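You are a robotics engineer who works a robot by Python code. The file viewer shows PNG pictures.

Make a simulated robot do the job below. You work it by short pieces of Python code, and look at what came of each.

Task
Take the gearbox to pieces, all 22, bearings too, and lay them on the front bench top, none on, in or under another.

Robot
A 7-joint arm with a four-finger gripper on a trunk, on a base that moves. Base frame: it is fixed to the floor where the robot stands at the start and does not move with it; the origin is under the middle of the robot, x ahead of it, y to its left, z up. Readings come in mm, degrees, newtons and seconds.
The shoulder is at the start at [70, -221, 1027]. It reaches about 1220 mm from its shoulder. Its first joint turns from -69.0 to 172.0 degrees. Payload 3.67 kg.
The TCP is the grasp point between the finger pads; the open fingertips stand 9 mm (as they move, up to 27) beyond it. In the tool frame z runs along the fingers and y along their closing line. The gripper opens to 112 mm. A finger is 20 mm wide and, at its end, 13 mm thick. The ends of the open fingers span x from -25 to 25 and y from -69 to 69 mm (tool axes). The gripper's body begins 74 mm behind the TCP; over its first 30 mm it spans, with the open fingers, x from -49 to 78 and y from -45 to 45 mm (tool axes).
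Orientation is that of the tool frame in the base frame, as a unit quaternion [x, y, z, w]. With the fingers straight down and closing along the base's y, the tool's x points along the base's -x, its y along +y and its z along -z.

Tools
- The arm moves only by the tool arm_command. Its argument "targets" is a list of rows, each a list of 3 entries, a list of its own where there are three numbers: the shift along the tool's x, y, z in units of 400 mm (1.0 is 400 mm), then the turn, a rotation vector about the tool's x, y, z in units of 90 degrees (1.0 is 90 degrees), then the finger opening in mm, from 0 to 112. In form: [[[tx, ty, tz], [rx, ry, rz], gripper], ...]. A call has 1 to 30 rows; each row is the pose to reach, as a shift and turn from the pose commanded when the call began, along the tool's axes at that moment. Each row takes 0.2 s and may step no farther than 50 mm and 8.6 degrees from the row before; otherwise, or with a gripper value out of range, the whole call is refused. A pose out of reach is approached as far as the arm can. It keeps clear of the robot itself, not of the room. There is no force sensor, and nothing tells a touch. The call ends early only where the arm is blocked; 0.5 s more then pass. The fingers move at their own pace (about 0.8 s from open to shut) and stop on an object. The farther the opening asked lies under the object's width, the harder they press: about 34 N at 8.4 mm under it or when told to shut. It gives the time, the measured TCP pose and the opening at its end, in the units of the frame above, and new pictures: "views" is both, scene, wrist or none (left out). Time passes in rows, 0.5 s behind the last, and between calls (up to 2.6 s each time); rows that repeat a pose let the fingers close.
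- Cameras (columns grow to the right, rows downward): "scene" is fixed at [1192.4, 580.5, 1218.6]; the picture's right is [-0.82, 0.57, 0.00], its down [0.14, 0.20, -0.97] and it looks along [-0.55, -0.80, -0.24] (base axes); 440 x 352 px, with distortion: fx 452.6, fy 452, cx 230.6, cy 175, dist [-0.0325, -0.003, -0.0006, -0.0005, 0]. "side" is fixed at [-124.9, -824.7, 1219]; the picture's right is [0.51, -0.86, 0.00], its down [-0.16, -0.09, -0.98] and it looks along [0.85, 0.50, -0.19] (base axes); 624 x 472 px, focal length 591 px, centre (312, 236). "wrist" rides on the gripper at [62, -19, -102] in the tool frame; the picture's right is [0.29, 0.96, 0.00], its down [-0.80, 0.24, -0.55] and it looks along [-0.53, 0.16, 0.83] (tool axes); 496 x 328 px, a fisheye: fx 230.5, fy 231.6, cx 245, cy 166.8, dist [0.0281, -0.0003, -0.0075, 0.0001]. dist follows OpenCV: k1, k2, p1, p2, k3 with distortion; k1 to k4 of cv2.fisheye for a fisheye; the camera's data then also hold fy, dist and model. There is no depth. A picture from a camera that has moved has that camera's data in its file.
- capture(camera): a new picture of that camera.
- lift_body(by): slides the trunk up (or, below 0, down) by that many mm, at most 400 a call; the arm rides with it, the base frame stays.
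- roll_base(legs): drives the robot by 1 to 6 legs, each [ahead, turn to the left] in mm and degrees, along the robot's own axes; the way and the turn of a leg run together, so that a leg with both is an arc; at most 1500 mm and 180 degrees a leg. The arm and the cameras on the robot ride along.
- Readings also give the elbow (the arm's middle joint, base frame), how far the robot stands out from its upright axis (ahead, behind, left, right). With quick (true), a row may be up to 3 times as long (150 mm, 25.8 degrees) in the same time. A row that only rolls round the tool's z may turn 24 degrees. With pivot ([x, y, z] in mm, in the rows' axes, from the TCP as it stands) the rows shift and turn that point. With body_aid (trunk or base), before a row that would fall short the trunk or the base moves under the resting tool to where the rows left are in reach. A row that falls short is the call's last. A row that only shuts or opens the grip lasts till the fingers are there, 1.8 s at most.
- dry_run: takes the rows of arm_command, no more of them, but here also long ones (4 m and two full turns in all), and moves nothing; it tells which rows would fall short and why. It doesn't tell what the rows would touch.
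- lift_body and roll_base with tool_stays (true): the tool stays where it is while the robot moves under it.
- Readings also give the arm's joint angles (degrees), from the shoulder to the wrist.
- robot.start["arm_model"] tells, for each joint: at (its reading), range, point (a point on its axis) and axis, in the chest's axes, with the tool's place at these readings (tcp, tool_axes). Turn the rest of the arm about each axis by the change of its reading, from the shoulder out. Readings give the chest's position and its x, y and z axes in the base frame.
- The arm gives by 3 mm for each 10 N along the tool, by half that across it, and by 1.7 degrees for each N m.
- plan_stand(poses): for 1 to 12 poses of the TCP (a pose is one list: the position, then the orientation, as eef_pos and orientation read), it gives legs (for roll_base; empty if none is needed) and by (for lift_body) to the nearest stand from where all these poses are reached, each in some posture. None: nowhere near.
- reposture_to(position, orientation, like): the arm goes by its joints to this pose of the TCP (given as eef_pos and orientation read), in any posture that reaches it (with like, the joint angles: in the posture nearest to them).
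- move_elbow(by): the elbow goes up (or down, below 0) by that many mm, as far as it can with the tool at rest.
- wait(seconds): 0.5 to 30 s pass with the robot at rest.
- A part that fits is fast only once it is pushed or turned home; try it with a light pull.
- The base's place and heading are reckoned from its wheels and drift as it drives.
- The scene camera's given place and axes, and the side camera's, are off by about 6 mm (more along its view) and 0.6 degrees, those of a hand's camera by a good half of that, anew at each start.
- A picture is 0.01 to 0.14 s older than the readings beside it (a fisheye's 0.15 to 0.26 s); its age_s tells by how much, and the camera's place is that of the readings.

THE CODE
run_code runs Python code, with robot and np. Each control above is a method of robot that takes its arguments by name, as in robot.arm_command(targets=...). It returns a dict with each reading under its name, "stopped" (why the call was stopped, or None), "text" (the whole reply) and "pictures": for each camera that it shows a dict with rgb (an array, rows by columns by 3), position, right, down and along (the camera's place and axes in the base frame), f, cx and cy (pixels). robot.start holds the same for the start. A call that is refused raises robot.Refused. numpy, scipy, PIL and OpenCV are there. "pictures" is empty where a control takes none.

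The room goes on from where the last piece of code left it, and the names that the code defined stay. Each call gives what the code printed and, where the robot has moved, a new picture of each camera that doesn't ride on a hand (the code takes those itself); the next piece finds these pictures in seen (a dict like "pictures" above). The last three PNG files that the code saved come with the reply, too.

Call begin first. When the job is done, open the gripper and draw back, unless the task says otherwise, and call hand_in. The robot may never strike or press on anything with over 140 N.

Request:
begin()

```text
The code runs in /workdir/runs/start0.
clock: 0.0
eef_pos: [599.3, -645.5, 1235.5]
orientation: [0.0, 1.0, 0.0, 0.001]
finger_gap: 112.2
joint angles: [166.6, 13.0, -35.0, 81.9, -2.7, -79.7, -36.5]
elbow: [215.3, -359.0, 1507.4]
trunk travel left (down, up): [-475.0, 365.0]
robot x, y, heading: [-1.8, 2.4, -0.0]
stands out: [659.0, 280.0, 300.0, 724.0]
chest position: [0.7, -0.8, 1026.9]
chest axes: [[1.0, 0.0, -0.0001], [0.0, 1.0, 0.0005], [0.0001, -0.0005, 1.0]]
at 0 s; pictures: scene, side
```

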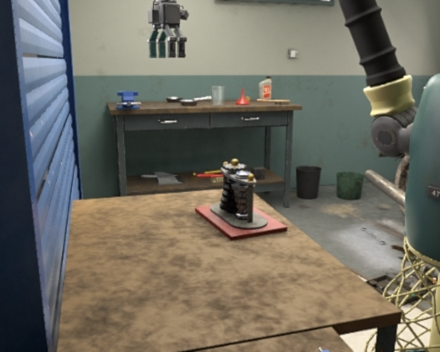

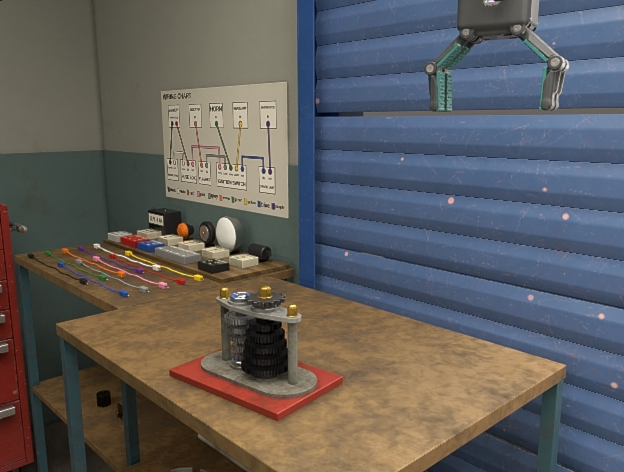

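```python
import pprint
s=robot.start
for k,v in s.items():
    if k!='pictures': print(k, v)
for k,p in s['pictures'].items():
    print(k,{a:b for a,b in p.items() if a!='rgb'})
from PIL import Image
im=Image.fromarray(s['pictures']['side']['rgb']).crop((160,260,360,430)).resize((1200,1020),Image.LANCZOS); im.save('a.png')
im=Image.fromarray(s['pictures']['scene']['rgb']).crop((180,140,300,250)).resize((1080,990),Image.LANCZOS); im.save('b.png')
r=robot.capture(camera='wrist')
print(r.keys(), r['text'])
p=r['pictures']['wrist']; print({a:b for a,b in p.items() if a!='rgb'})
Image.fromarray(p['rgb']).resize((992,656),Image.LANCZOS).save('c.png')
```

```text
stopped None
text clock: 0.0
eef_pos: [599.3, -645.5, 1235.5]
orientation: [0.0, 1.0, 0.0, 0.001]
finger_gap: 112.2
joint angles: [166.6, 13.0, -35.0, 81.9, -2.7, -79.7, -36.5]
elbow: [215.3, -359.0, 1507.4]
trunk travel left (down, up): [-475.0, 365.0]
robot x, y, heading: [-1.8, 2.4, -0.0]
stands out: [659.0, 280.0, 300.0, 724.0]
chest position: [0.7, -0.8, 1026.9]
chest axes: [[1.0, 0.0, -0.0001], [0.0, 1.0, 0.0005], [0.0001, -0.0005, 1.0]]
clock 0.0
eef_pos [599.3, -645.5, 1235.5]
orientation [0.0, 1.0, 0.0, 0.001]
finger_gap 112.2
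joint angles [166.6, 13.0, -35.0, 81.9, -2.7, -79.7, -36.5]
elbow [215.3, -359.0, 1507.4]
trunk travel left (down, up) [-475.0, 365.0]
robot x, y, heading [-1.8, 2.4, -0.0]
stands out [659.0, 280.0, 300.0, 724.0]
chest position [0.7, -0.8, 1026.9]
chest axes [[1.0, 0.0, -0.0001], [0.0, 1.0, 0.0005], [0.0001, -0.0005, 1.0]]
arm_model {'at': [166.58, 12.98, -35.04, 81.91, -2.65, -79.69, -36.52], 'range': [[-66.0, 170.0], [-23.0, 147.0], [-147.0, 147.0], [2.0, 144.0], [-164.0, 164.0], [-115.0, 115.0], [-172.0, 172.0]], 'point': [[69.9, -135.7, 0.2], [69.9, -221.0, 0.2], [105.1, -255.9, 148.1], [215.5, -358.0, 481.6], [341.2, -453.2, 490.1], [599.2, -644.3, 431.8], [599.2, -644.3, 376.8]], 'axis': [[0.0, -1.0, 0.0005], [0.9727, -0.0001, -0.232], [0.2261, -0.2242, 0.948], [0.6011, 0.7979, 0.0453], [0.7907, -0.5856, -0.1786], [-0.5951, -0.8036, 0.0003], [0.0001, -0.0004, -1.0]], 'slides': [False, False, False, False, False, False, False], 'tcp': [599.3, -644.4, 210.3], 'tool_axes': [[-1.0, 0.0, -0.0001], [0.0, 1.0, -0.0004], [0.0001, -0.0004, -1.0]]}
scene {'position': array([1192.4,  580.5, 1218.6]), 'right': array([-0.8242,  0.5663,  0.    ]), 'down': array([ 0.1377,  0.2004, -0.97  ]), 'along': array([-0.5493, -0.7995, -0.2431]), 'f': 452.6, 'cx': 230.6, 'cy': 175.0, 'fy': 452.0, 'dist': array([-0.0325, -0.003 , -0.0006, -0.0005,  0.    ]), 'model': 'radial', 'age_s': 0.115}
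wrist {'position': array([ 539. , -663.6, 1338.7]), 'right': array([-2.877e-01,  9.577e-01, -5.000e-04]), 'down': array([0.7968, 0.2397, 0.5547]), 'along': array([ 0.5313,  0.1591, -0.8321]), 'f': 230.5, 'cx': 245.0, 'cy': 166.8, 'fy': 231.6, 'dist': array([ 0.0281, -0.0003, -0.0075,  0.0001]), 'model': 'fisheye', 'age_s': 0.209}
side {'position': array([-124.9, -824.7, 1219. ]), 'right': array([ 0.5085, -0.8611,  0.    ]), 'down': array([-0.1605, -0.0948, -0.9825]), 'along': array([ 0.846 ,  0.4996, -0.1863]), 'f': 591.3, 'cx': 312.0, 'cy': 236.0, 'age_s': 0.118}
dict_keys(['stopped', 'text', 'taken', 'pictures']) taken
{'position': array([ 539. , -663.6, 1338.7]), 'right': array([-2.877e-01,  9.577e-01, -5.000e-04]), 'down': array([0.7968, 0.2397, 0.5547]), 'along': array([ 0.5313,  0.1591, -0.8321]), 'f': 230.5, 'cx': 245.0, 'cy': 166.8, 'fy': 231.6, 'dist': array([ 0.0281, -0.0003, -0.0075,  0.0001]), 'model': 'fisheye', 'age_s': 0.209}
at 0 s; pictures: a.png, b.png, c.png
```

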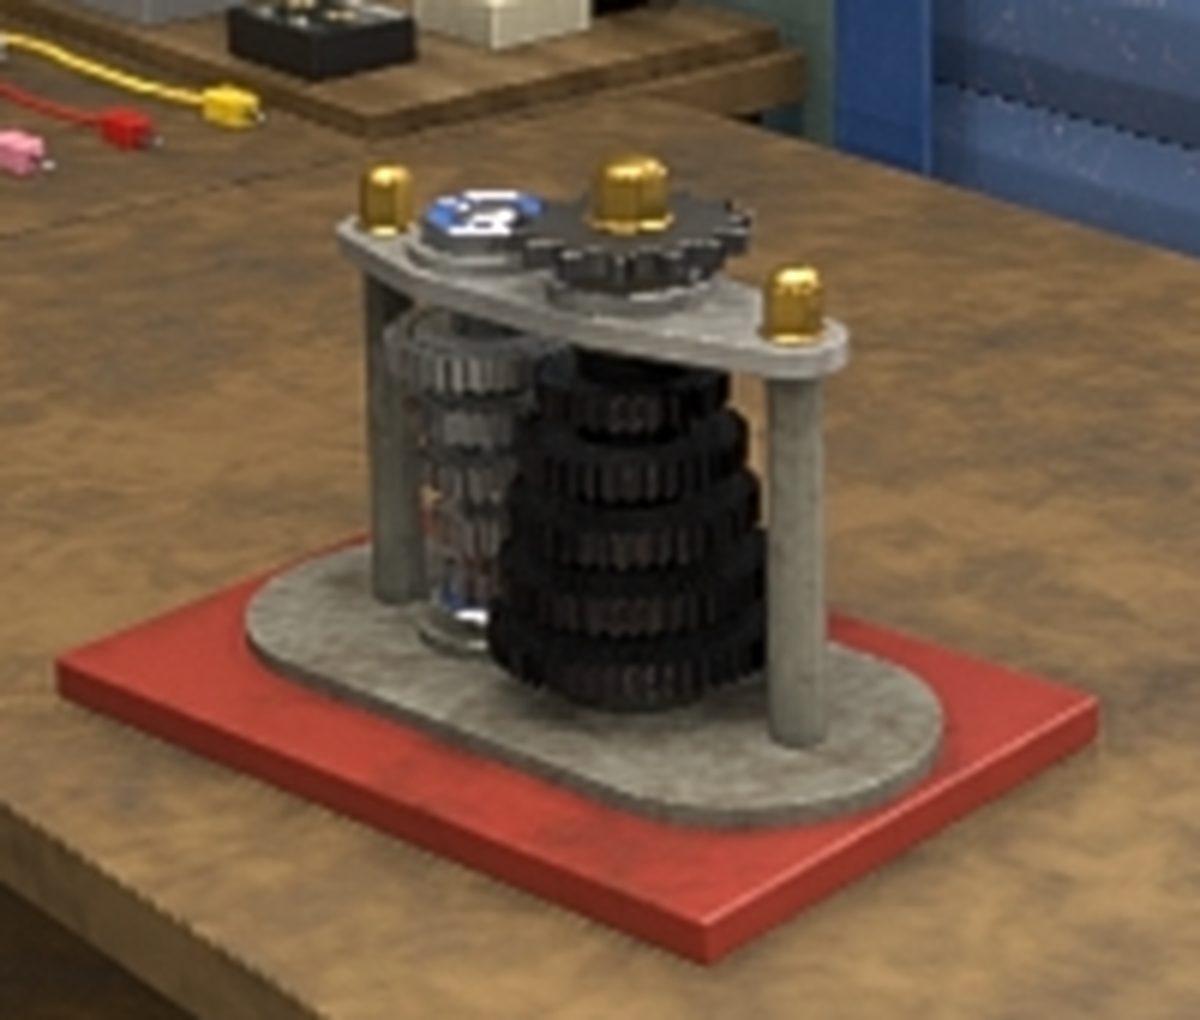

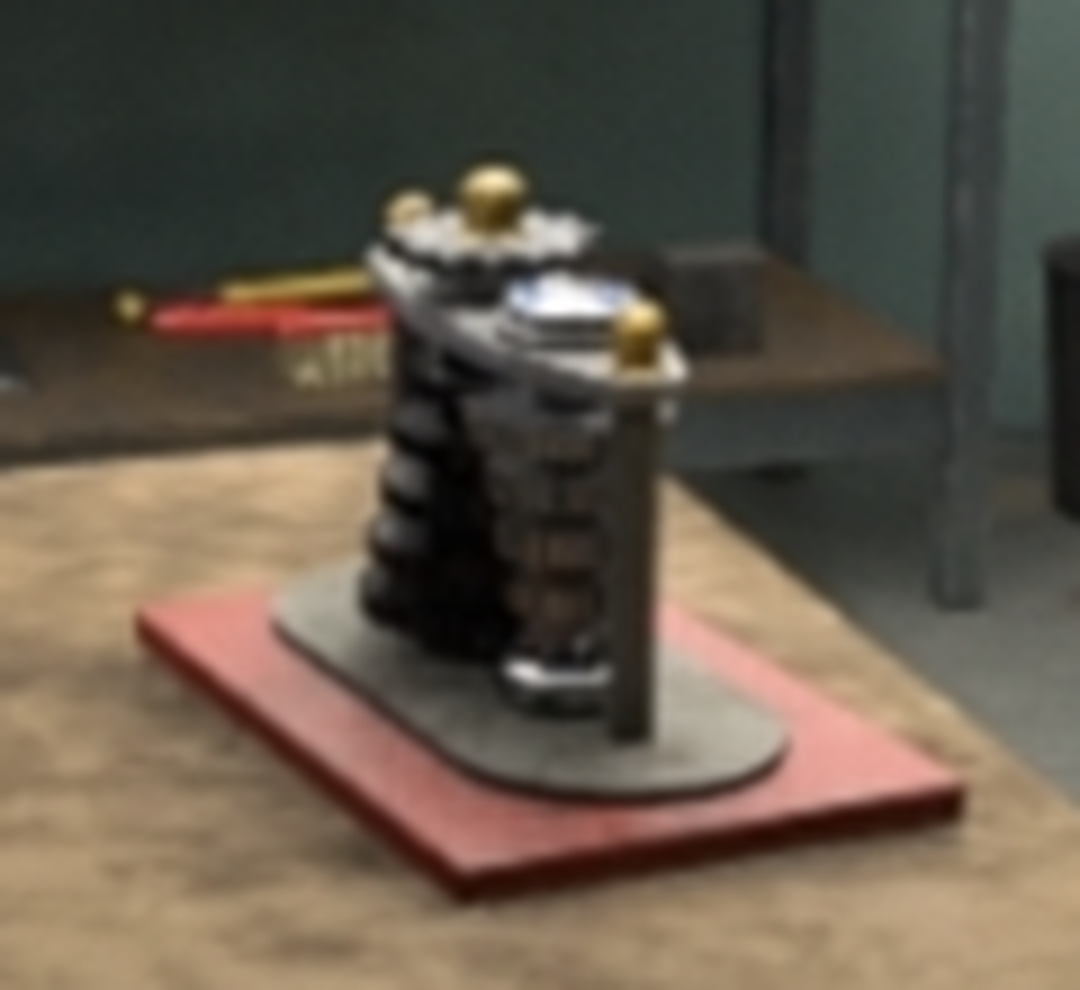

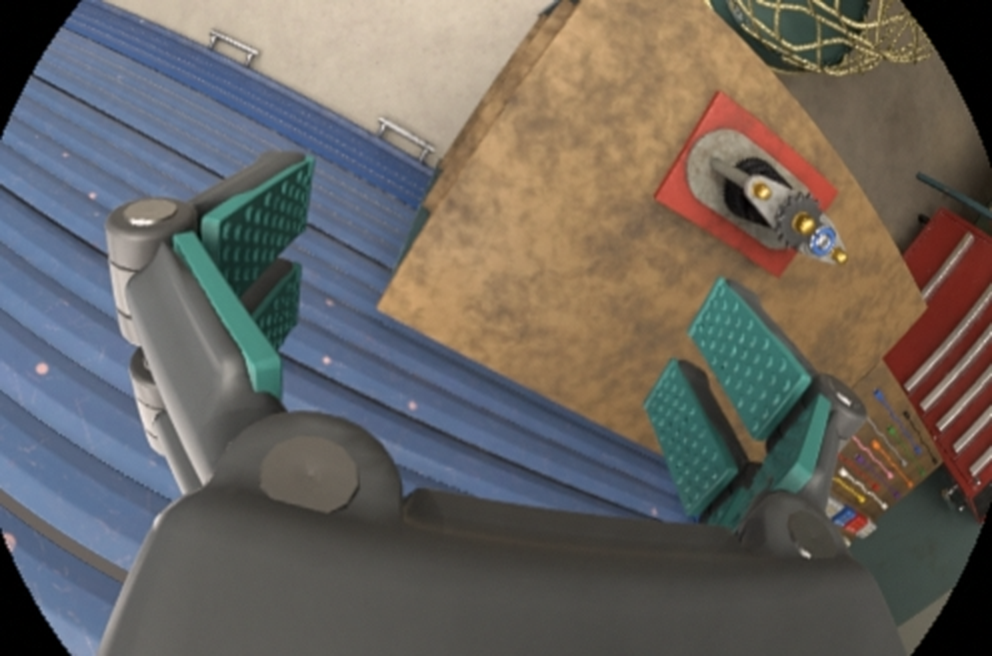

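```python
import cv2, time
from scipy.spatial.transform import Rotation as Rot
from PIL import Image, ImageDraw
np.set_printoptions(precision=2,suppress=True,linewidth=160)
def camR(p): return np.array([p['right'],p['down'],p['along']],float)
def Kof(p): return np.array([[p['f'],0,p['cx']],[0,p.get('fy',p['f']),p['cy']],[0,0,1.]])
def ray(p,u,v):
    pts=np.array([[[u,v]]],float)
    m=p.get('model')
    if m=='fisheye':
        xd=(u-p['cx'])/p['f']; yd=(v-p['cy'])/p['fy']; td=np.hypot(xd,yd); k=p['dist']; t=td
        for _ in range(20):
            t=t-(t*(1+k[0]*t**2+k[1]*t**4+k[2]*t**6+k[3]*t**8)-td)/(1+3*k[0]*t**2+5*k[1]*t**4+7*k[2]*t**6+9*k[3]*t**8)
        d=np.array([np.sin(t)*xd/max(td,1e-9),np.sin(t)*yd/max(td,1e-9),np.cos(t)])
    elif m=='radial':
        x,y=cv2.undistortPoints(pts,Kof(p),np.array(p['dist'],float))[0,0]; d=np.array([x,y,1])
    else: d=np.array([(u-p['cx'])/p['f'],(v-p['cy'])/p['f'],1])
    d=camR(p).T@d
    return np.array(p['position'],float),d/np.linalg.norm(d)
def proj(p,X):
    X=np.asarray(X,float); sh=X.shape[:-1]
    c=(X.reshape(-1,3)-p['position'])@camR(p).T
    m=p.get('model')
    if m=='fisheye':
        r=np.hypot(c[:,0],c[:,1]); t=np.arctan2(r,c[:,2]); k=p['dist']
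        td=t*(1+k[0]*t**2+k[1]*t**4+k[2]*t**6+k[3]*t**8)
        uv=np.stack([p['cx']+p['f']*td*c[:,0]/np.maximum(r,1e-9),p['cy']+p['fy']*td*c[:,1]/np.maximum(r,1e-9)],1)
    elif m=='radial':
        x=c[:,0]/c[:,2];y=c[:,1]/c[:,2];k1,k2,p1,p2,k3=p['dist'];r2=x*x+y*y;g=1+k1*r2+k2*r2**2+k3*r2**3
        uv=np.stack([p['cx']+p['f']*(x*g+2*p1*x*y+p2*(r2+2*x*x)),p['cy']+p['fy']*(y*g+p1*(r2+2*y*y)+2*p2*x*y)],1)
    else: uv=np.stack([p['cx']+p['f']*c[:,0]/c[:,2],p['cy']+p['f']*c[:,1]/c[:,2]],1)
    return uv.reshape(sh+(2,))
def tri(obs):
    A=np.zeros((3,3));b=np.zeros(3);rs=[ray(p,u,v) for p,u,v in obs]
    for o,d in rs:
        M=np.eye(3)-np.outer(d,d);A+=M;b+=M@o
    X=np.linalg.solve(A,b)
    return X,[round(float(np.linalg.norm(np.cross(X-o,d))),2) for o,d in rs]
def onz(p,u,v,z):
    o,d=ray(p,u,v);return o+d*(z-o[2])/d[2]
S=robot.start['pictures']['side'];C=robot.start['pictures']['scene'];W0=p
def sd(x,y): return (S,160+(x+.5)/6-.5,260+(y+.5)/6-.5)
def sc(x,y): return (C,180+(x+.5)/9-.5,140+(y+.5)/9-.5)
def w0(x,y): return (W0,(x+.5)/2-.5,(y+.5)/2-.5)
print('nutmid',tri([sd(632,185),sc(493,195),w0(804,222)]))
print('nutR',tri([sd(795,295),sc(410,215),w0(762,190)]))
print('nutL',tri([sd(386,192),sc(638,330),w0(840,257)]))
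print('red corner far R',tri([sd(1097,702),sc(138,612),w0(656,198)]))
print('red corner near L',tri([sd(57,662),sc(962,788),w0(837,190)]))
print('red corner near R',tri([sd(708,922),w0(720,92)]))
print('red corner far L',tri([sc(463,875),w0(781,275)]))
print('bench corner',tri([(S,566,366),(C,73,200),w0(378,308)]))
print('bench corner2',tri([(S,56,324),(C,401,311),w0(925,313)]))
```

```text
nutmid (array([ 558.9 , -338.93,  975.32]), [4.23, 7.96, 6.85])
nutR (array([ 551.57, -390.88,  958.88]), [3.19, 7.46, 6.28])
nutL (array([ 574.67, -249.18,  956.58]), [4.09, 7.44, 6.73])
red corner far R (array([ 619.79, -435.91,  839.45]), [4.32, 7.81, 4.89])
red corner near L (array([ 509.79, -187.71,  835.08]), [5.24, 6.12, 6.01])
red corner near R (array([ 479.8 , -416.42,  840.04]), [1.94, 1.94])
red corner far L (array([ 651.05, -210.14,  833.53]), [2.53, 2.53])
bench corner (array([ 862.45, -718.17,  831.25]), [2.61, 5.09, 3.21])
bench corner2 (array([593.23, 194.44, 820.63]), [3.92, 4.92, 8.73])
at 0 s; pictures: none, as the robot has not moved
```

```python
class St: pass
st=St(); st.pos=np.array(s['eef_pos'],float); st.R=Rot.from_quat(s['orientation']); st.g=112.; st.last=s
def Rdown(yaw=0.): return Rot.from_euler('z',yaw,degrees=True)*Rot.from_quat([0,1,0,0])
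def yaw_of(R):
    y=R.apply([0,1,0]); return np.degrees(np.arctan2(-y[0],y[1]))
def rows_from(poses):
    out=[]
    for P,R,g in poses:
        t=st.R.inv().apply(np.asarray(P,float)-st.pos)/400; rv=(st.R.inv()*R).as_rotvec(degrees=True)/90
        out.append([[float(a) for a in t],[float(a) for a in rv],float(g)])
    return out
def brief(r):
    R=Rot.from_quat(r['orientation'])
    return f"t={r['clock']} pos={r['eef_pos']} err={np.round(np.array(r['eef_pos'])-st.pos,1)} rerr={np.round((R*st.R.inv()).as_rotvec(degrees=True),1)} yaw={yaw_of(R):.1f} gap={r['finger_gap']} q={r['joint angles']} stop={r['stopped']}"
def send(poses,views=None,verbose=True,**kw):
    r=None
    for i in range(0,len(poses),30):
        ch=poses[i:i+30]
        a=dict(targets=rows_from(ch),**kw)
        if views and i+30>=len(poses): a['views']=views
        r=robot.arm_command(**a); st.last=r
        st.pos=np.array(ch[-1][0],float); st.R=ch[-1][1]; st.g=ch[-1][2]
        if r['stopped']:
            print('STOPPED',r['text'])
            st.pos=np.array(r['eef_pos'],float); st.R=Rot.from_quat(r['orientation'])
            raise RuntimeError('stopped')
    if verbose: print(brief(r))
    return r
def seg(P0,R0,P1,R1,g,step=40,astep=8):
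    P0=np.asarray(P0,float);P1=np.asarray(P1,float)
    rv=(R1*R0.inv()).as_rotvec()
    n=int(max(1,np.ceil(np.linalg.norm(P1-P0)/step),np.ceil(np.degrees(np.linalg.norm(rv))/astep)))
    return [(P0+(P1-P0)*k/n,Rot.from_rotvec(rv*k/n)*R0,g) for k in range(1,n+1)]
def move(P=None,R=None,g=None,step=40,astep=8,hold=0,**kw):
    P=st.pos if P is None else P; R=st.R if R is None else R; g=st.g if g is None else g
    if not isinstance(R,Rot): R=Rdown(R)
    ps=seg(st.pos,st.R,P,R,g,step,astep); ps+= [ps[-1]]*hold
    return send(ps,**kw)
def cap(c='wrist'):
    p=dict(robot.capture(camera=c)['pictures'][c])
    p['tcp']=np.array(st.last['eef_pos'],float); p['quat']=np.array(st.last['orientation'],float); p['gap']=st.last['finger_gap']
    return p
def save(p,name,box=None,k=2):
    im=Image.fromarray(p['rgb'] if isinstance(p,dict) else p)
    if box: im=im.crop(box)
    im.resize((int(im.width*k),int(im.height*k)),Image.LANCZOS).save(name)
r=move([560,-330,1120],0,hold=1)
print(r['text'])
V=[cap()]; save(V[0],'a.png')
```

```text
t=2.2 pos=[564.4, -380.2, 1140.8] err=[  4.4 -50.2  20.8] rerr=[ 0.  -0.1  0. ] yaw=-0.0 gap=112.2 q=[169.2, -14.0, -31.2, 112.3, 19.1, -66.6, -37.3] stop=None
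clock: 2.2
eef_pos: [564.4, -380.2, 1140.8]
orientation: [0.0, 1.0, 0.0, 0.001]
finger_gap: 112.2
joint angles: [169.2, -14.0, -31.2, 112.3, 19.1, -66.6, -37.3]
elbow: [197.8, -114.6, 1519.1]
out of reach, approached as far as the arm can: row 8 (row 8: the arm would meet the robot's body; short by 17.0 mm and 0.0 degrees)
joints allow a turn about the tool's z of: [0.0, -130.0]
trunk travel left (down, up): [-475.0, 365.0]
robot x, y, heading: [-1.8, 2.4, -0.0]
stands out: [630.0, 280.0, 300.0, 458.0]
chest position: [0.4, -0.6, 1026.5]
chest axes: [[1.0, 0.0, 0.0002], [0.0, 1.0, 0.0003], [-0.0002, -0.0003, 1.0]]
at 2 s; pictures: scene, side, a.png
```

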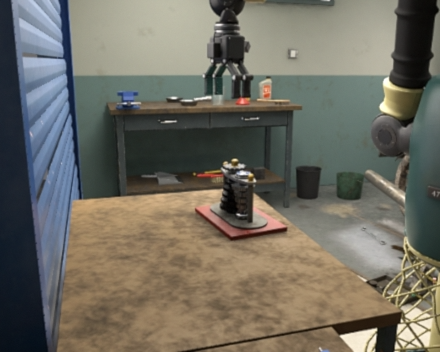

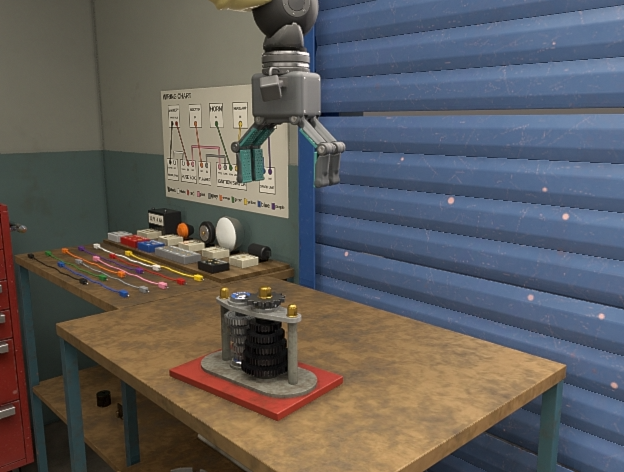

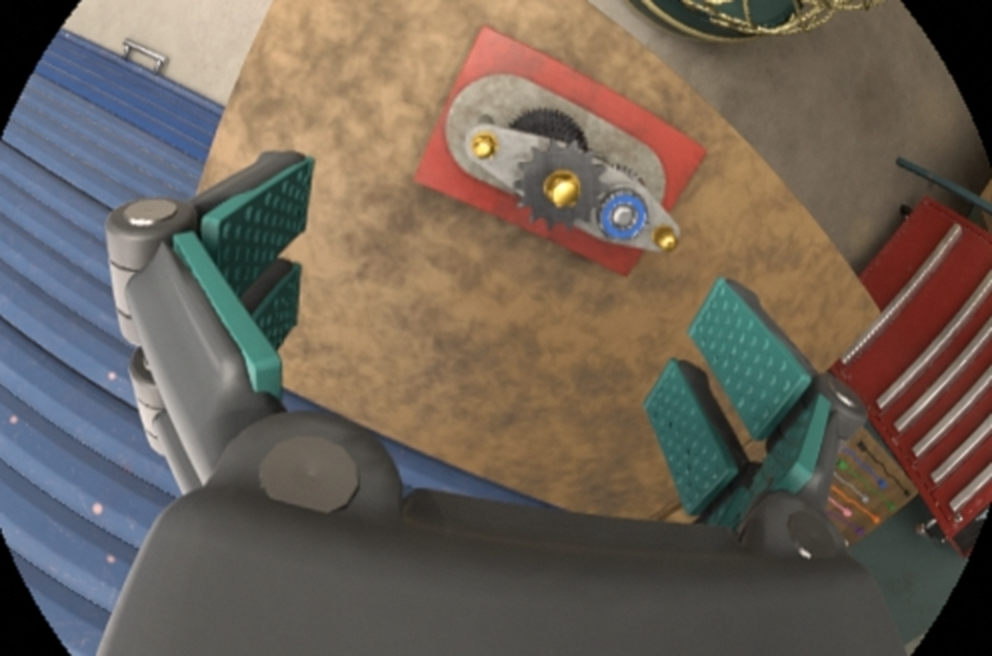

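```python
def sync():
    r=st.last; st.pos=np.array(r['eef_pos'],float); st.R=Rot.from_quat(r['orientation'])
sync()
print(st.last.keys())
def q4(y): return [float(a) for a in Rdown(y).as_quat()]
poses=[[560,-330,1100]+q4(0),[560,-250,850]+q4(0),[560,-400,850]+q4(90),[750,-600,830]+q4(0),[750,0,830]+q4(0),[560,-330,1100]+q4(-90)]
try: print(robot.plan_stand(poses=poses)['text'])
except Exception as e: print(e)
def dry(P,R):
    if not isinstance(R,Rot): R=Rdown(R)
    return robot.dry_run(targets=rows_from([(P,R,st.g)]))['text']
print(dry([560,-330,1000],0))
print(dry([560,-250,1000],0))
AM=robot.start['arm_model']
def fk(q,chest=None):
    R=Rot.identity(); t=np.zeros(3); pts=[]
    for i in range(7):
        a=np.array(AM['axis'][i]);a=a/np.linalg.norm(a);p_=np.array(AM['point'][i])
        pts.append(R.apply(p_)+t)
        Ri=Rot.from_rotvec(a*np.radians(q[i]-AM['at'][i])); ti=p_-Ri.apply(p_)
        t=R.apply(ti)+t; R=R*Ri
    T=R.apply(AM['tcp'])+t; RR=R*Rot.from_matrix(np.array(AM['tool_axes']).T)
    return T,RR,np.array(pts)
T,RR,pts=fk(st.last['joint angles']); print(T+st.last['chest position'],RR.as_quat(),pts+st.last['chest position'])
print(fk([0,0,0,0,0,0,0]))
```

```text
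dict_keys(['stopped', 'text', 'clock', 'eef_pos', 'orientation', 'finger_gap', 'joint angles', 'elbow', 'out of reach, approached as far as the arm can', "joints allow a turn about the tool's z of", 'trunk travel left (down, up)', 'robot x, y, heading', 'stands out', 'chest position', 'chest axes', 'pictures'])
legs: []
by: 100.0
every row is in reach
would fall short: row 1 (row 1: the arm would meet the robot's body; short by 179.0 mm and 0.0 degrees; another posture of the arm reaches the last pose; with body_aid the robot looks for a place from which the rows are in reach)
[ 565.23 -380.31 1141.17] [ 0.  1. -0.  0.] [[  70.3  -136.3  1026.7 ]
 [  70.3  -221.6  1026.7 ]
 [  98.58 -183.73 1175.35]
 [ 196.4  -113.92 1520.89]
 [ 326.69 -198.28 1491.82]
 [ 564.93 -380.05 1362.67]
 [ 564.98 -380.09 1307.67]]
(array([   70.  ,  -221.64, -1221.13]), Rotation.from_matrix(array([[-1., -0.,  0.],
                            [-0.,  1., -0.],
                            [-0., -0., -1.]])), array([[   69.9 ,  -135.7 ,     0.2 ],
       [   69.89,  -221.  ,     0.28],
       [   69.97,  -221.01,  -155.7 ],
       [   33.35,  -221.2 ,  -519.7 ],
       [   69.92,  -221.3 ,  -673.31],
       [   69.93,  -221.5 ,  -999.63],
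       [   69.92,  -221.52, -1054.63]]))
at 2 s; pictures: scene, side
```

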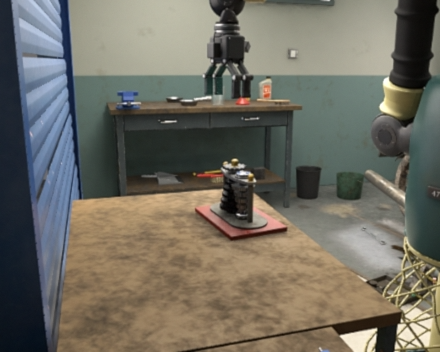

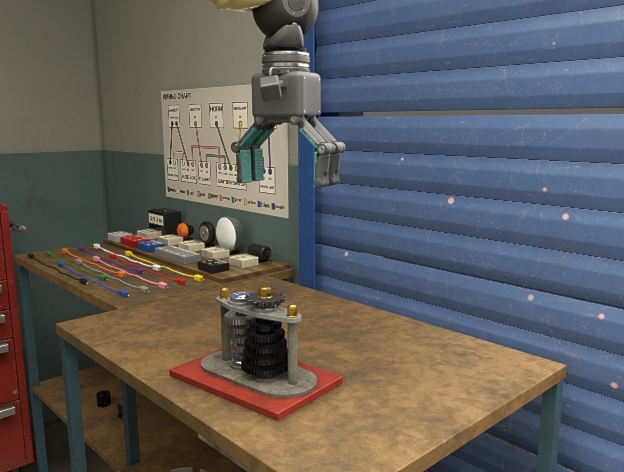

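```python
from scipy.optimize import least_squares
lo=np.array([a for a,b in AM['range']]);hi=np.array([b for a,b in AM['range']])
def ik(P,R,chest,q0,q2=None):
    def f(q):
        T,RR,_=fk(q)
        e=list(T+chest-P)+list(200*(RR*R.inv()).as_rotvec())
        e+= [0.3*(q[1]-q2)] if q2 is not None else list(0.005*(q-np.array(q0)))
        return e
    o=least_squares(f,np.clip(q0,lo+1,hi-1),bounds=(lo,hi))
    return o.x,o.cost
for h in (0,150,300):
  for P in ([560,-330,1100],[560,-250,860],[800,-600,840],[750,100,840]):
    for q2 in (15,40):
        q,c=ik(np.array(P),Rdown(0),np.array([0,0,1027+h]),[140,30,-35,100,0,-70,-30],q2)
        print(h,P,q.round(0),round(c,1),fk(q)[2][3].round(0)+[0,0,1027+h])
```

```text
0 [560, -330, 1100] [170. -16. -25. 117.  21. -62. -34.] 42.5 [ 190.  -97. 1519.]
0 [560, -330, 1100] [170. -15. -25. 117.  21. -62. -34.] 139.0 [ 190.  -99. 1520.]
0 [560, -250, 860] [157.  15.   5. 130. -31. -31.  26.] 0.0 [ 302. -352. 1475.]
0 [560, -250, 860] [150.  40.  23. 130. -63. -52.  54.] 0.0 [ 303. -544. 1363.]
0 [800, -600, 840] [131.  15. -26.  78.  13. -52. -36.] 0.0 [ 470. -371. 1326.]
0 [800, -600, 840] [135.  40.   6.  78. -39. -59.  -3.] 0.0 [ 377. -552. 1287.]
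0 [750, 100, 840] [110.  15.  68.  91. -71. -74.  70.] 0.0 [ 556. -323. 1186.]
0 [750, 100, 840] [ 93.  18.  90.  91. -87. -91.  73.] 21.4 [ 575. -349. 1053.]
150 [560, -330, 1100] [167.  15.  -5. 126. -20. -42.   7.] 0.0 [ 217. -359. 1658.]
150 [560, -330, 1100] [166.  40.  11. 126. -51. -58.  36.] 0.0 [ 204. -550. 1559.]
150 [560, -250, 860] [139.  15.   5. 129. -56. -18.  48.] 0.0 [ 428. -352. 1533.]
150 [560, -250, 860] [132.  40.  23. 129. -83. -44.  67.] 0.0 [ 395. -544. 1425.]
150 [800, -600, 840] [118.  15. -26.  77.  23. -44. -42.] 0.0 [ 525. -371. 1383.]
150 [800, -600, 840] [123.  40.   8.  77. -38. -48.  -4.] 0.0 [ 428. -551. 1363.]
150 [750, 100, 840] [ 96.  15.  69.  90. -84. -71.  73.] 0.0 [ 580. -322. 1217.]
150 [750, 100, 840] [ 80.  18.  90.  90. -99. -87.  72.] 22.2 [ 569. -345. 1092.]
300 [560, -330, 1100] [151.  15.  -6. 128. -26. -23.  12.] 0.0 [ 342. -359. 1750.]
300 [560, -330, 1100] [151.  40.   9. 128. -66. -43.  46.] 0.0 [ 298. -551. 1660.]
300 [560, -250, 860] [120.  15.   6. 122.  81.  13. -91.] 0.0 [ 522. -352. 1550.]
300 [560, -250, 860] [ 112.   40.   27.  122.   78.   41. -102.] 0.0 [ 461. -542. 1451.]
300 [800, -600, 840] [103.  15. -25.  69.  34. -40. -48.] 0.0 [ 562. -370. 1411.]
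300 [800, -600, 840] [106.  40.  14.  69. -38. -41.  -5.] 0.0 [ 468. -548. 1406.]
300 [750, 100, 840] [  77.   15.   78.   83. -101.  -73.   71.] 0.0 [ 567. -321. 1206.]
300 [750, 100, 840] [  69.   16.   90.   83. -110.  -82.   69.] 26.1 [ 545. -329. 1142.]
at 2 s; pictures: none, as the robot has not moved
```

```python
r=robot.lift_body(by=100); st.last=r; sync(); print(brief(r))
P=np.array([600,-380,1200.])
q,c=ik(P,Rdown(0),np.array(r['chest position']),[160,30,0,120,-40,-50,20],35); print(q,c)
r=robot.reposture_to(position=list(P),orientation=q4(0),like=[float(a) for a in q]); st.last=r; print(r['text'])
st.pos=P; st.R=Rdown(0)
def send(poses,views=None,verbose=True,**kw):
    r=None
    for i in range(0,len(poses),30):
        ch=poses[i:i+30]
        a=dict(targets=rows_from(ch),**kw)
        if views and i+30>=len(poses): a['views']=views
        r=robot.arm_command(**a); st.last=r
        st.pos=np.array(ch[-1][0],float); st.R=ch[-1][1]; st.g=ch[-1][2]
        if r['stopped'] or 'out of reach' in r['text']:
            print('STOPPED',r['text']); sync()
            raise RuntimeError('stopped')
        extra=[k for k in r if k not in known]
        if extra: print({k:r[k] for k in extra})
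    if verbose: print(brief(r))
    return r
known={'stopped', 'text', 'clock', 'eef_pos', 'orientation', 'finger_gap', 'joint angles', 'elbow', 'trunk travel left (down, up)', 'robot x, y, heading', 'stands out', 'chest position', 'chest axes', 'pictures'}
```

```text
t=4.0 pos=[566.3, -382.4, 1240.2] err=[0. 0. 0.] rerr=[0. 0. 0.] yaw=-0.0 gap=112.2 q=[169.2, -13.8, -31.0, 112.3, 18.9, -66.6, -37.2] stop=None
[170.    45.3   18.76 111.05 -47.05 -79.01  28.38] 4.892246611280728
clock: 8.9
eef_pos: [599.9, -380.5, 1199.7]
orientation: [-0.003, 1.0, 0.001, 0.0]
finger_gap: 112.2
joint angles: [169.6, 46.1, 19.7, 111.2, -47.8, -79.5, 28.8]
elbow: [170.5, -588.6, 1482.5]
trunk travel left (down, up): [-575.0, 265.0]
robot x, y, heading: [-1.8, 2.4, -0.0]
stands out: [658.0, 280.0, 300.0, 687.0]
chest position: [-0.0, -0.4, 1127.2]
chest axes: [[1.0, 0.0, -0.0001], [0.0, 1.0, 0.0004], [0.0001, -0.0004, 1.0]]
at 9 s; pictures: scene, side
```

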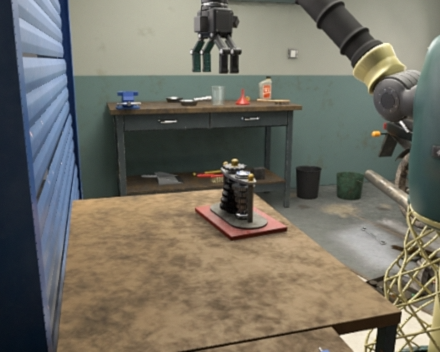

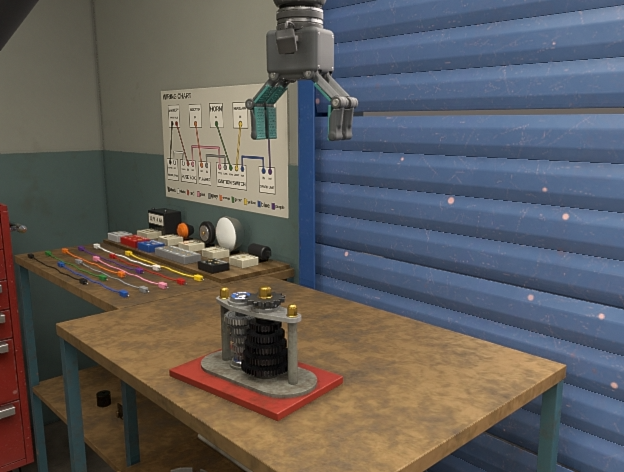

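```python
V=[]
def look(P,R,**kw):
    move(P,R,hold=2,**kw); p=cap(); V.append(p); return p
look([600,-380,1060],0)
look([560,-320,1045],0)
look([560,-260,1045],45)
look([560,-320,1045],90)
save(V[0],'a.png');save(V[1],'b.png');save(V[3],'c.png')
```

```text
{"joints allow a turn about the tool's z of": [210.0, -210.0]}
t=10.6 pos=[600.2, -379.8, 1059.4] err=[ 0.2  0.2 -0.6] rerr=[0.1 0.  0.3] yaw=0.3 gap=112.2 q=[155.4, 58.7, 28.4, 118.6, -64.8, -77.1, 39.7] stop=None
{"joints allow a turn about the tool's z of": [210.0, -220.0]}
t=11.7 pos=[559.9, -318.1, 1043.3] err=[-0.1  1.9 -1.7] rerr=[ 0.1 -0.1  0.3] yaw=0.3 gap=112.2 q=[155.1, 56.3, 30.0, 126.4, -64.6, -73.2, 48.2] stop=None
{"joints allow a turn about the tool's z of": [240.0, -190.0]}
t=13.6 pos=[561.6, -259.8, 1045.7] err=[1.6 0.2 0.7] rerr=[ 0.2 -0.2  0. ] yaw=45.0 gap=112.2 q=[148.0, 52.9, 39.4, 127.3, -64.1, -72.7, 10.6] stop=None
{"joints allow a turn about the tool's z of": [300.0, -130.0]}
t=15.4 pos=[560.5, -316.9, 1043.4] err=[ 0.5  3.1 -1.6] rerr=[-0.1  0.1 -0. ] yaw=90.0 gap=112.2 q=[146.9, 61.8, 41.3, 126.3, -68.3, -80.2, -38.3] stop=None
at 15 s; pictures: scene, side, a.png, b.png, c.png
```

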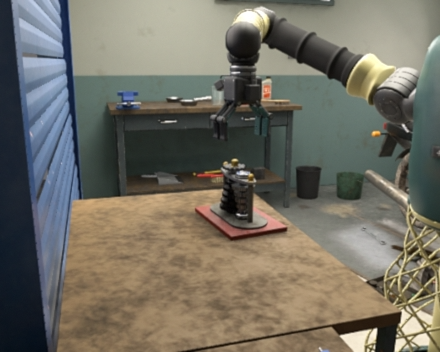

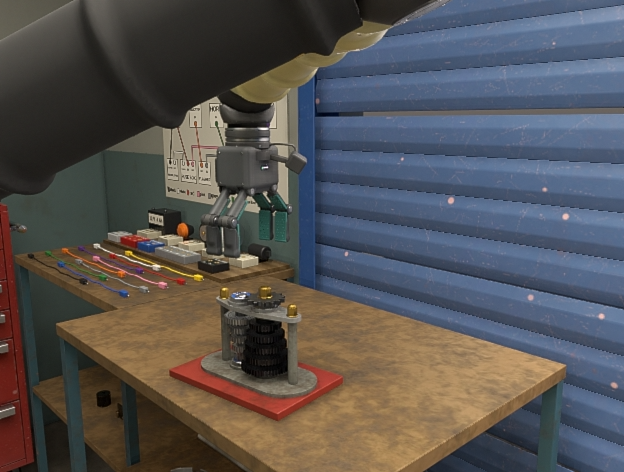

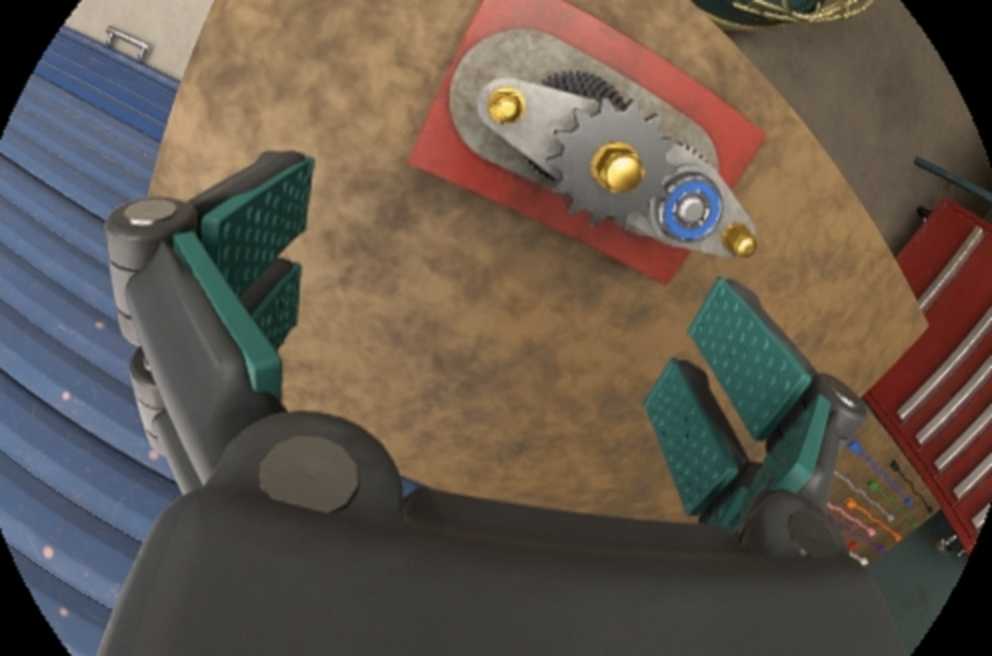

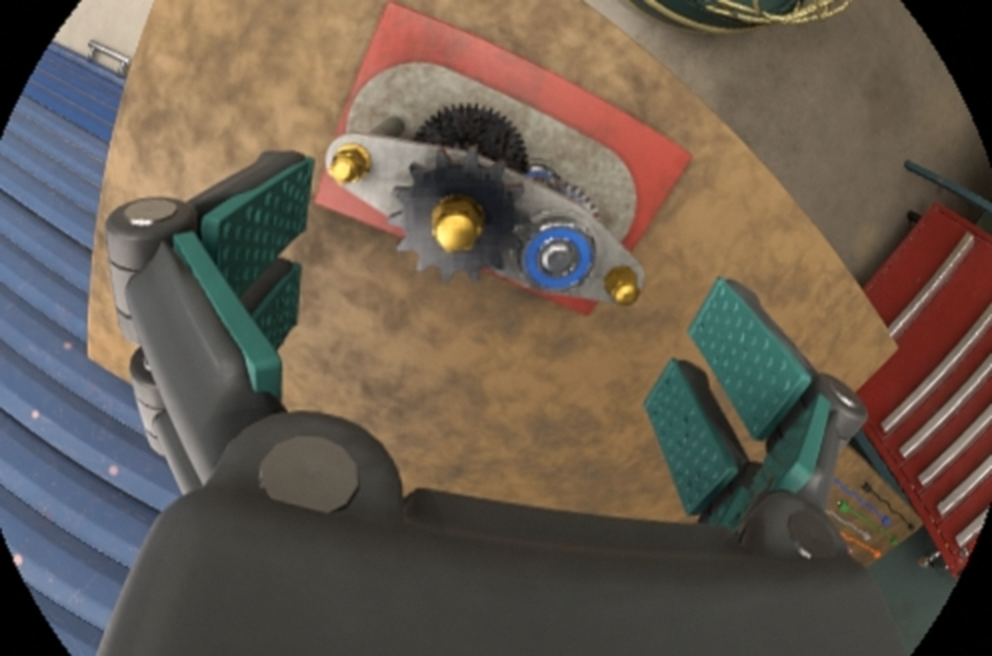

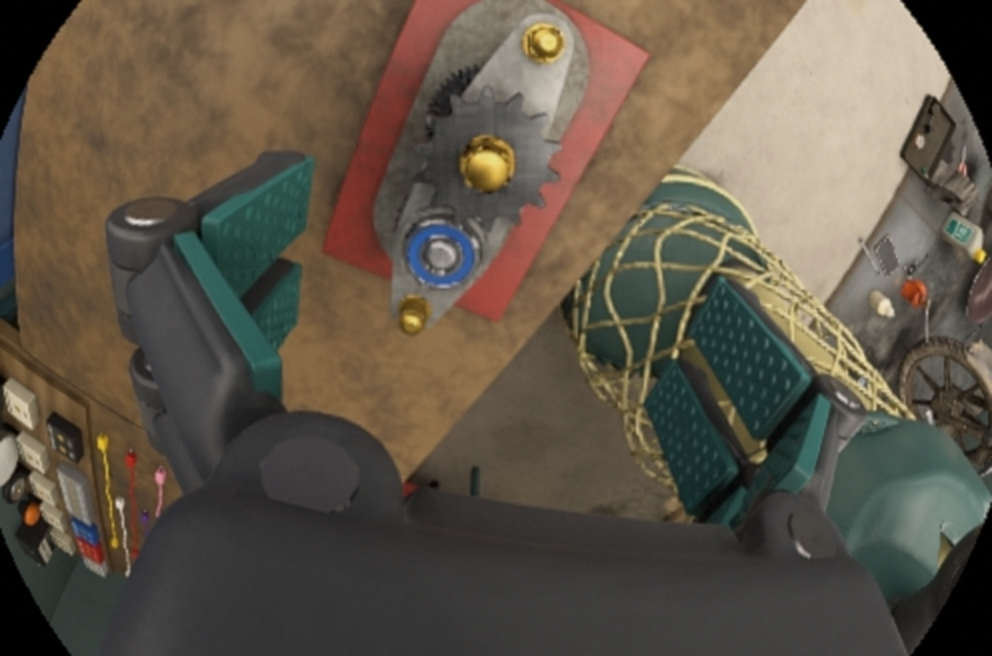

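```python
known.add("joints allow a turn about the tool's z of")
for i in range(3):
    r=robot.wait(seconds=0.7); st.last=r; print(brief(r), r['chest position'])
V.append(cap())
def look(P,R,**kw):
    move(P,R,hold=4,**kw); p=cap(); V.append(p); return p
look([600,-290,1045],135)
look([560,-320,1045],180)
look([640,-320,1045],0)
look([580,-360,1045],-45)
look([560,-320,1045],-90)
look([560,-370,1045],-135)
save(V[6],'a.png');save(V[7],'b.png');save(V[9],'c.png')
```

```text
t=16.1 pos=[560.4, -317.3, 1043.2] err=[ 0.4  2.7 -1.8] rerr=[-0.1  0.1 -0.1] yaw=89.9 gap=112.2 q=[146.9, 61.8, 41.3, 126.3, -68.3, -80.2, -38.2] stop=None [-0.7, 0.2, 1126.8]
t=16.8 pos=[560.4, -317.2, 1043.3] err=[ 0.4  2.8 -1.7] rerr=[-0.1  0.1 -0.1] yaw=89.9 gap=112.2 q=[146.9, 61.8, 41.3, 126.3, -68.3, -80.2, -38.2] stop=None [-0.7, 0.2, 1126.8]
t=17.5 pos=[560.4, -317.2, 1043.3] err=[ 0.4  2.8 -1.7] rerr=[-0.1  0.1 -0.1] yaw=89.9 gap=112.2 q=[146.9, 61.8, 41.3, 126.3, -68.3, -80.2, -38.2] stop=None [-0.7, 0.2, 1126.8]
t=19.5 pos=[600.4, -290.3, 1043.6] err=[ 0.4 -0.3 -1.4] rerr=[-0.2  0.1 -0.2] yaw=134.8 gap=112.2 q=[139.3, 57.5, 47.7, 121.6, -68.2, -79.5, -82.2] stop=None
t=21.6 pos=[560.3, -321.3, 1045.2] err=[ 0.3 -1.3  0.2] rerr=[-0.1  0.1  0. ] yaw=-180.0 gap=112.2 q=[139.3, 65.3, 50.7, 126.1, -70.9, -85.0, -126.9] stop=None
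STOPPED clock: 24.7
eef_pos: [581.0, -320.1, 1044.2]
orientation: [0.914, 0.406, 0.0, -0.001]
finger_gap: 112.2
joint angles: [110.8, 68.3, 83.5, 123.4, -76.4, -96.6, -172.5]
elbow: [282.4, -690.1, 1204.3]
out of reach, approached as far as the arm can: row 7 (row 7: joint 7 at its end (1 is at the shoulder); short by 3.0 mm and 7.0 degrees)
joints allow a turn about the tool's z of: [340.0, 0.0]
trunk travel left (down, up): [-575.0, 265.0]
robot x, y, heading: [-1.8, 2.4, -0.0]
stands out: [654.0, 280.0, 300.0, 775.0]
chest position: [-0.3, -1.2, 1127.8]
chest axes: [[1.0, 0.0, -0.0002], [0.0, 1.0, 0.0006], [0.0002, -0.0006, 1.0]]
Traceback (most recent call last):
  File "code8", line 10, in <module>
    look([640,-320,1045],0)
    ~~~~^^^^^^^^^^^^^^^^^^^
  File "code8", line 7, in look
    move(P,R,hold=4,**kw); p=cap(); V.append(p); return p
    ~~~~^^^^^^^^^^^^^^^^^
  File "code3", line 39, in move
    return send(ps,**kw)
  File "code6", line 17, in send
    raise RuntimeError('stopped')
RuntimeError: stopped
at 25 s; pictures: scene, side
```

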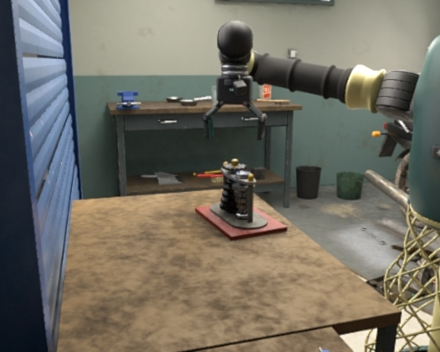

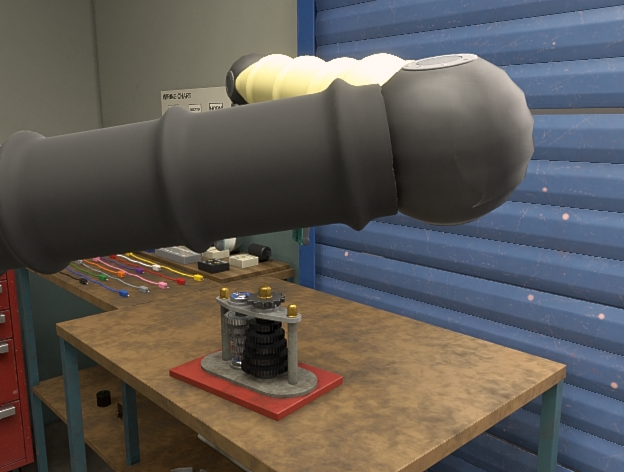

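```python
move([580,-320,1045],140)
move([600,-320,1045],60)
move([640,-320,1045],0)
print(st.last['elbow'])
r=robot.move_elbow(by=1560-st.last['elbow'][2]); st.last=r; print(brief(r),r['elbow'])
look([640,-320,1045],0)
look([580,-360,1045],-45)
look([560,-320,1045],-90)
print(st.last['elbow'])
save(V[6],'a.png');save(V[7],'b.png');save(V[9],'c.png')
```

```text
t=27.2 pos=[581.3, -321.1, 1047.1] err=[ 1.3 -1.1  2.1] rerr=[-0.1 -0.2 -0.1] yaw=139.9 gap=112.2 q=[114.3, 68.4, 79.7, 123.6, -76.0, -95.2, -84.7] stop=None
t=30.0 pos=[601.6, -320.0, 1046.7] err=[1.6 0.  1.7] rerr=[ 0.1 -0.2  0. ] yaw=60.0 gap=112.2 q=[116.9, 66.5, 75.8, 121.0, -75.6, -93.5, -6.3] stop=None
t=32.0 pos=[641.4, -319.8, 1047.1] err=[1.4 0.2 2.1] rerr=[-0.3  0.  -0.2] yaw=-0.2 gap=112.2 q=[118.1, 62.9, 72.7, 115.6, -75.6, -92.1, 51.2] stop=None
[311.6, -669.6, 1246.8]
t=35.4 pos=[641.1, -320.3, 1046.3] err=[ 1.1 -0.3  1.3] rerr=[-0.1  0.   0. ] yaw=-0.0 gap=112.2 q=[159.0, 26.2, 7.2, 115.6, -36.2, -50.5, 22.4] stop=None [271.5, -447.6, 1551.6]
t=36.5 pos=[640.4, -320.9, 1046.7] err=[ 0.4 -0.9  1.7] rerr=[-0.2  0.  -0. ] yaw=-0.0 gap=112.2 q=[159.0, 26.2, 7.2, 115.6, -36.2, -50.5, 22.4] stop=None
t=38.6 pos=[579.4, -359.8, 1047.0] err=[-0.6  0.2  2. ] rerr=[-0.  -0.1  0.3] yaw=-44.7 gap=112.2 q=[165.7, 18.4, -5.9, 122.5, -24.1, -43.1, 52.0] stop=None
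t=40.7 pos=[561.4, -319.6, 1047.9] err=[1.4 0.4 2.9] rerr=[-0.2 -0.2  0. ] yaw=-90.0 gap=112.2 q=[165.6, 5.5, -9.3, 126.0, -4.9, -38.8, 83.4] stop=None
[234.6, -274.6, 1618.3]
at 41 s; pictures: scene, side, a.png, b.png, c.png
```

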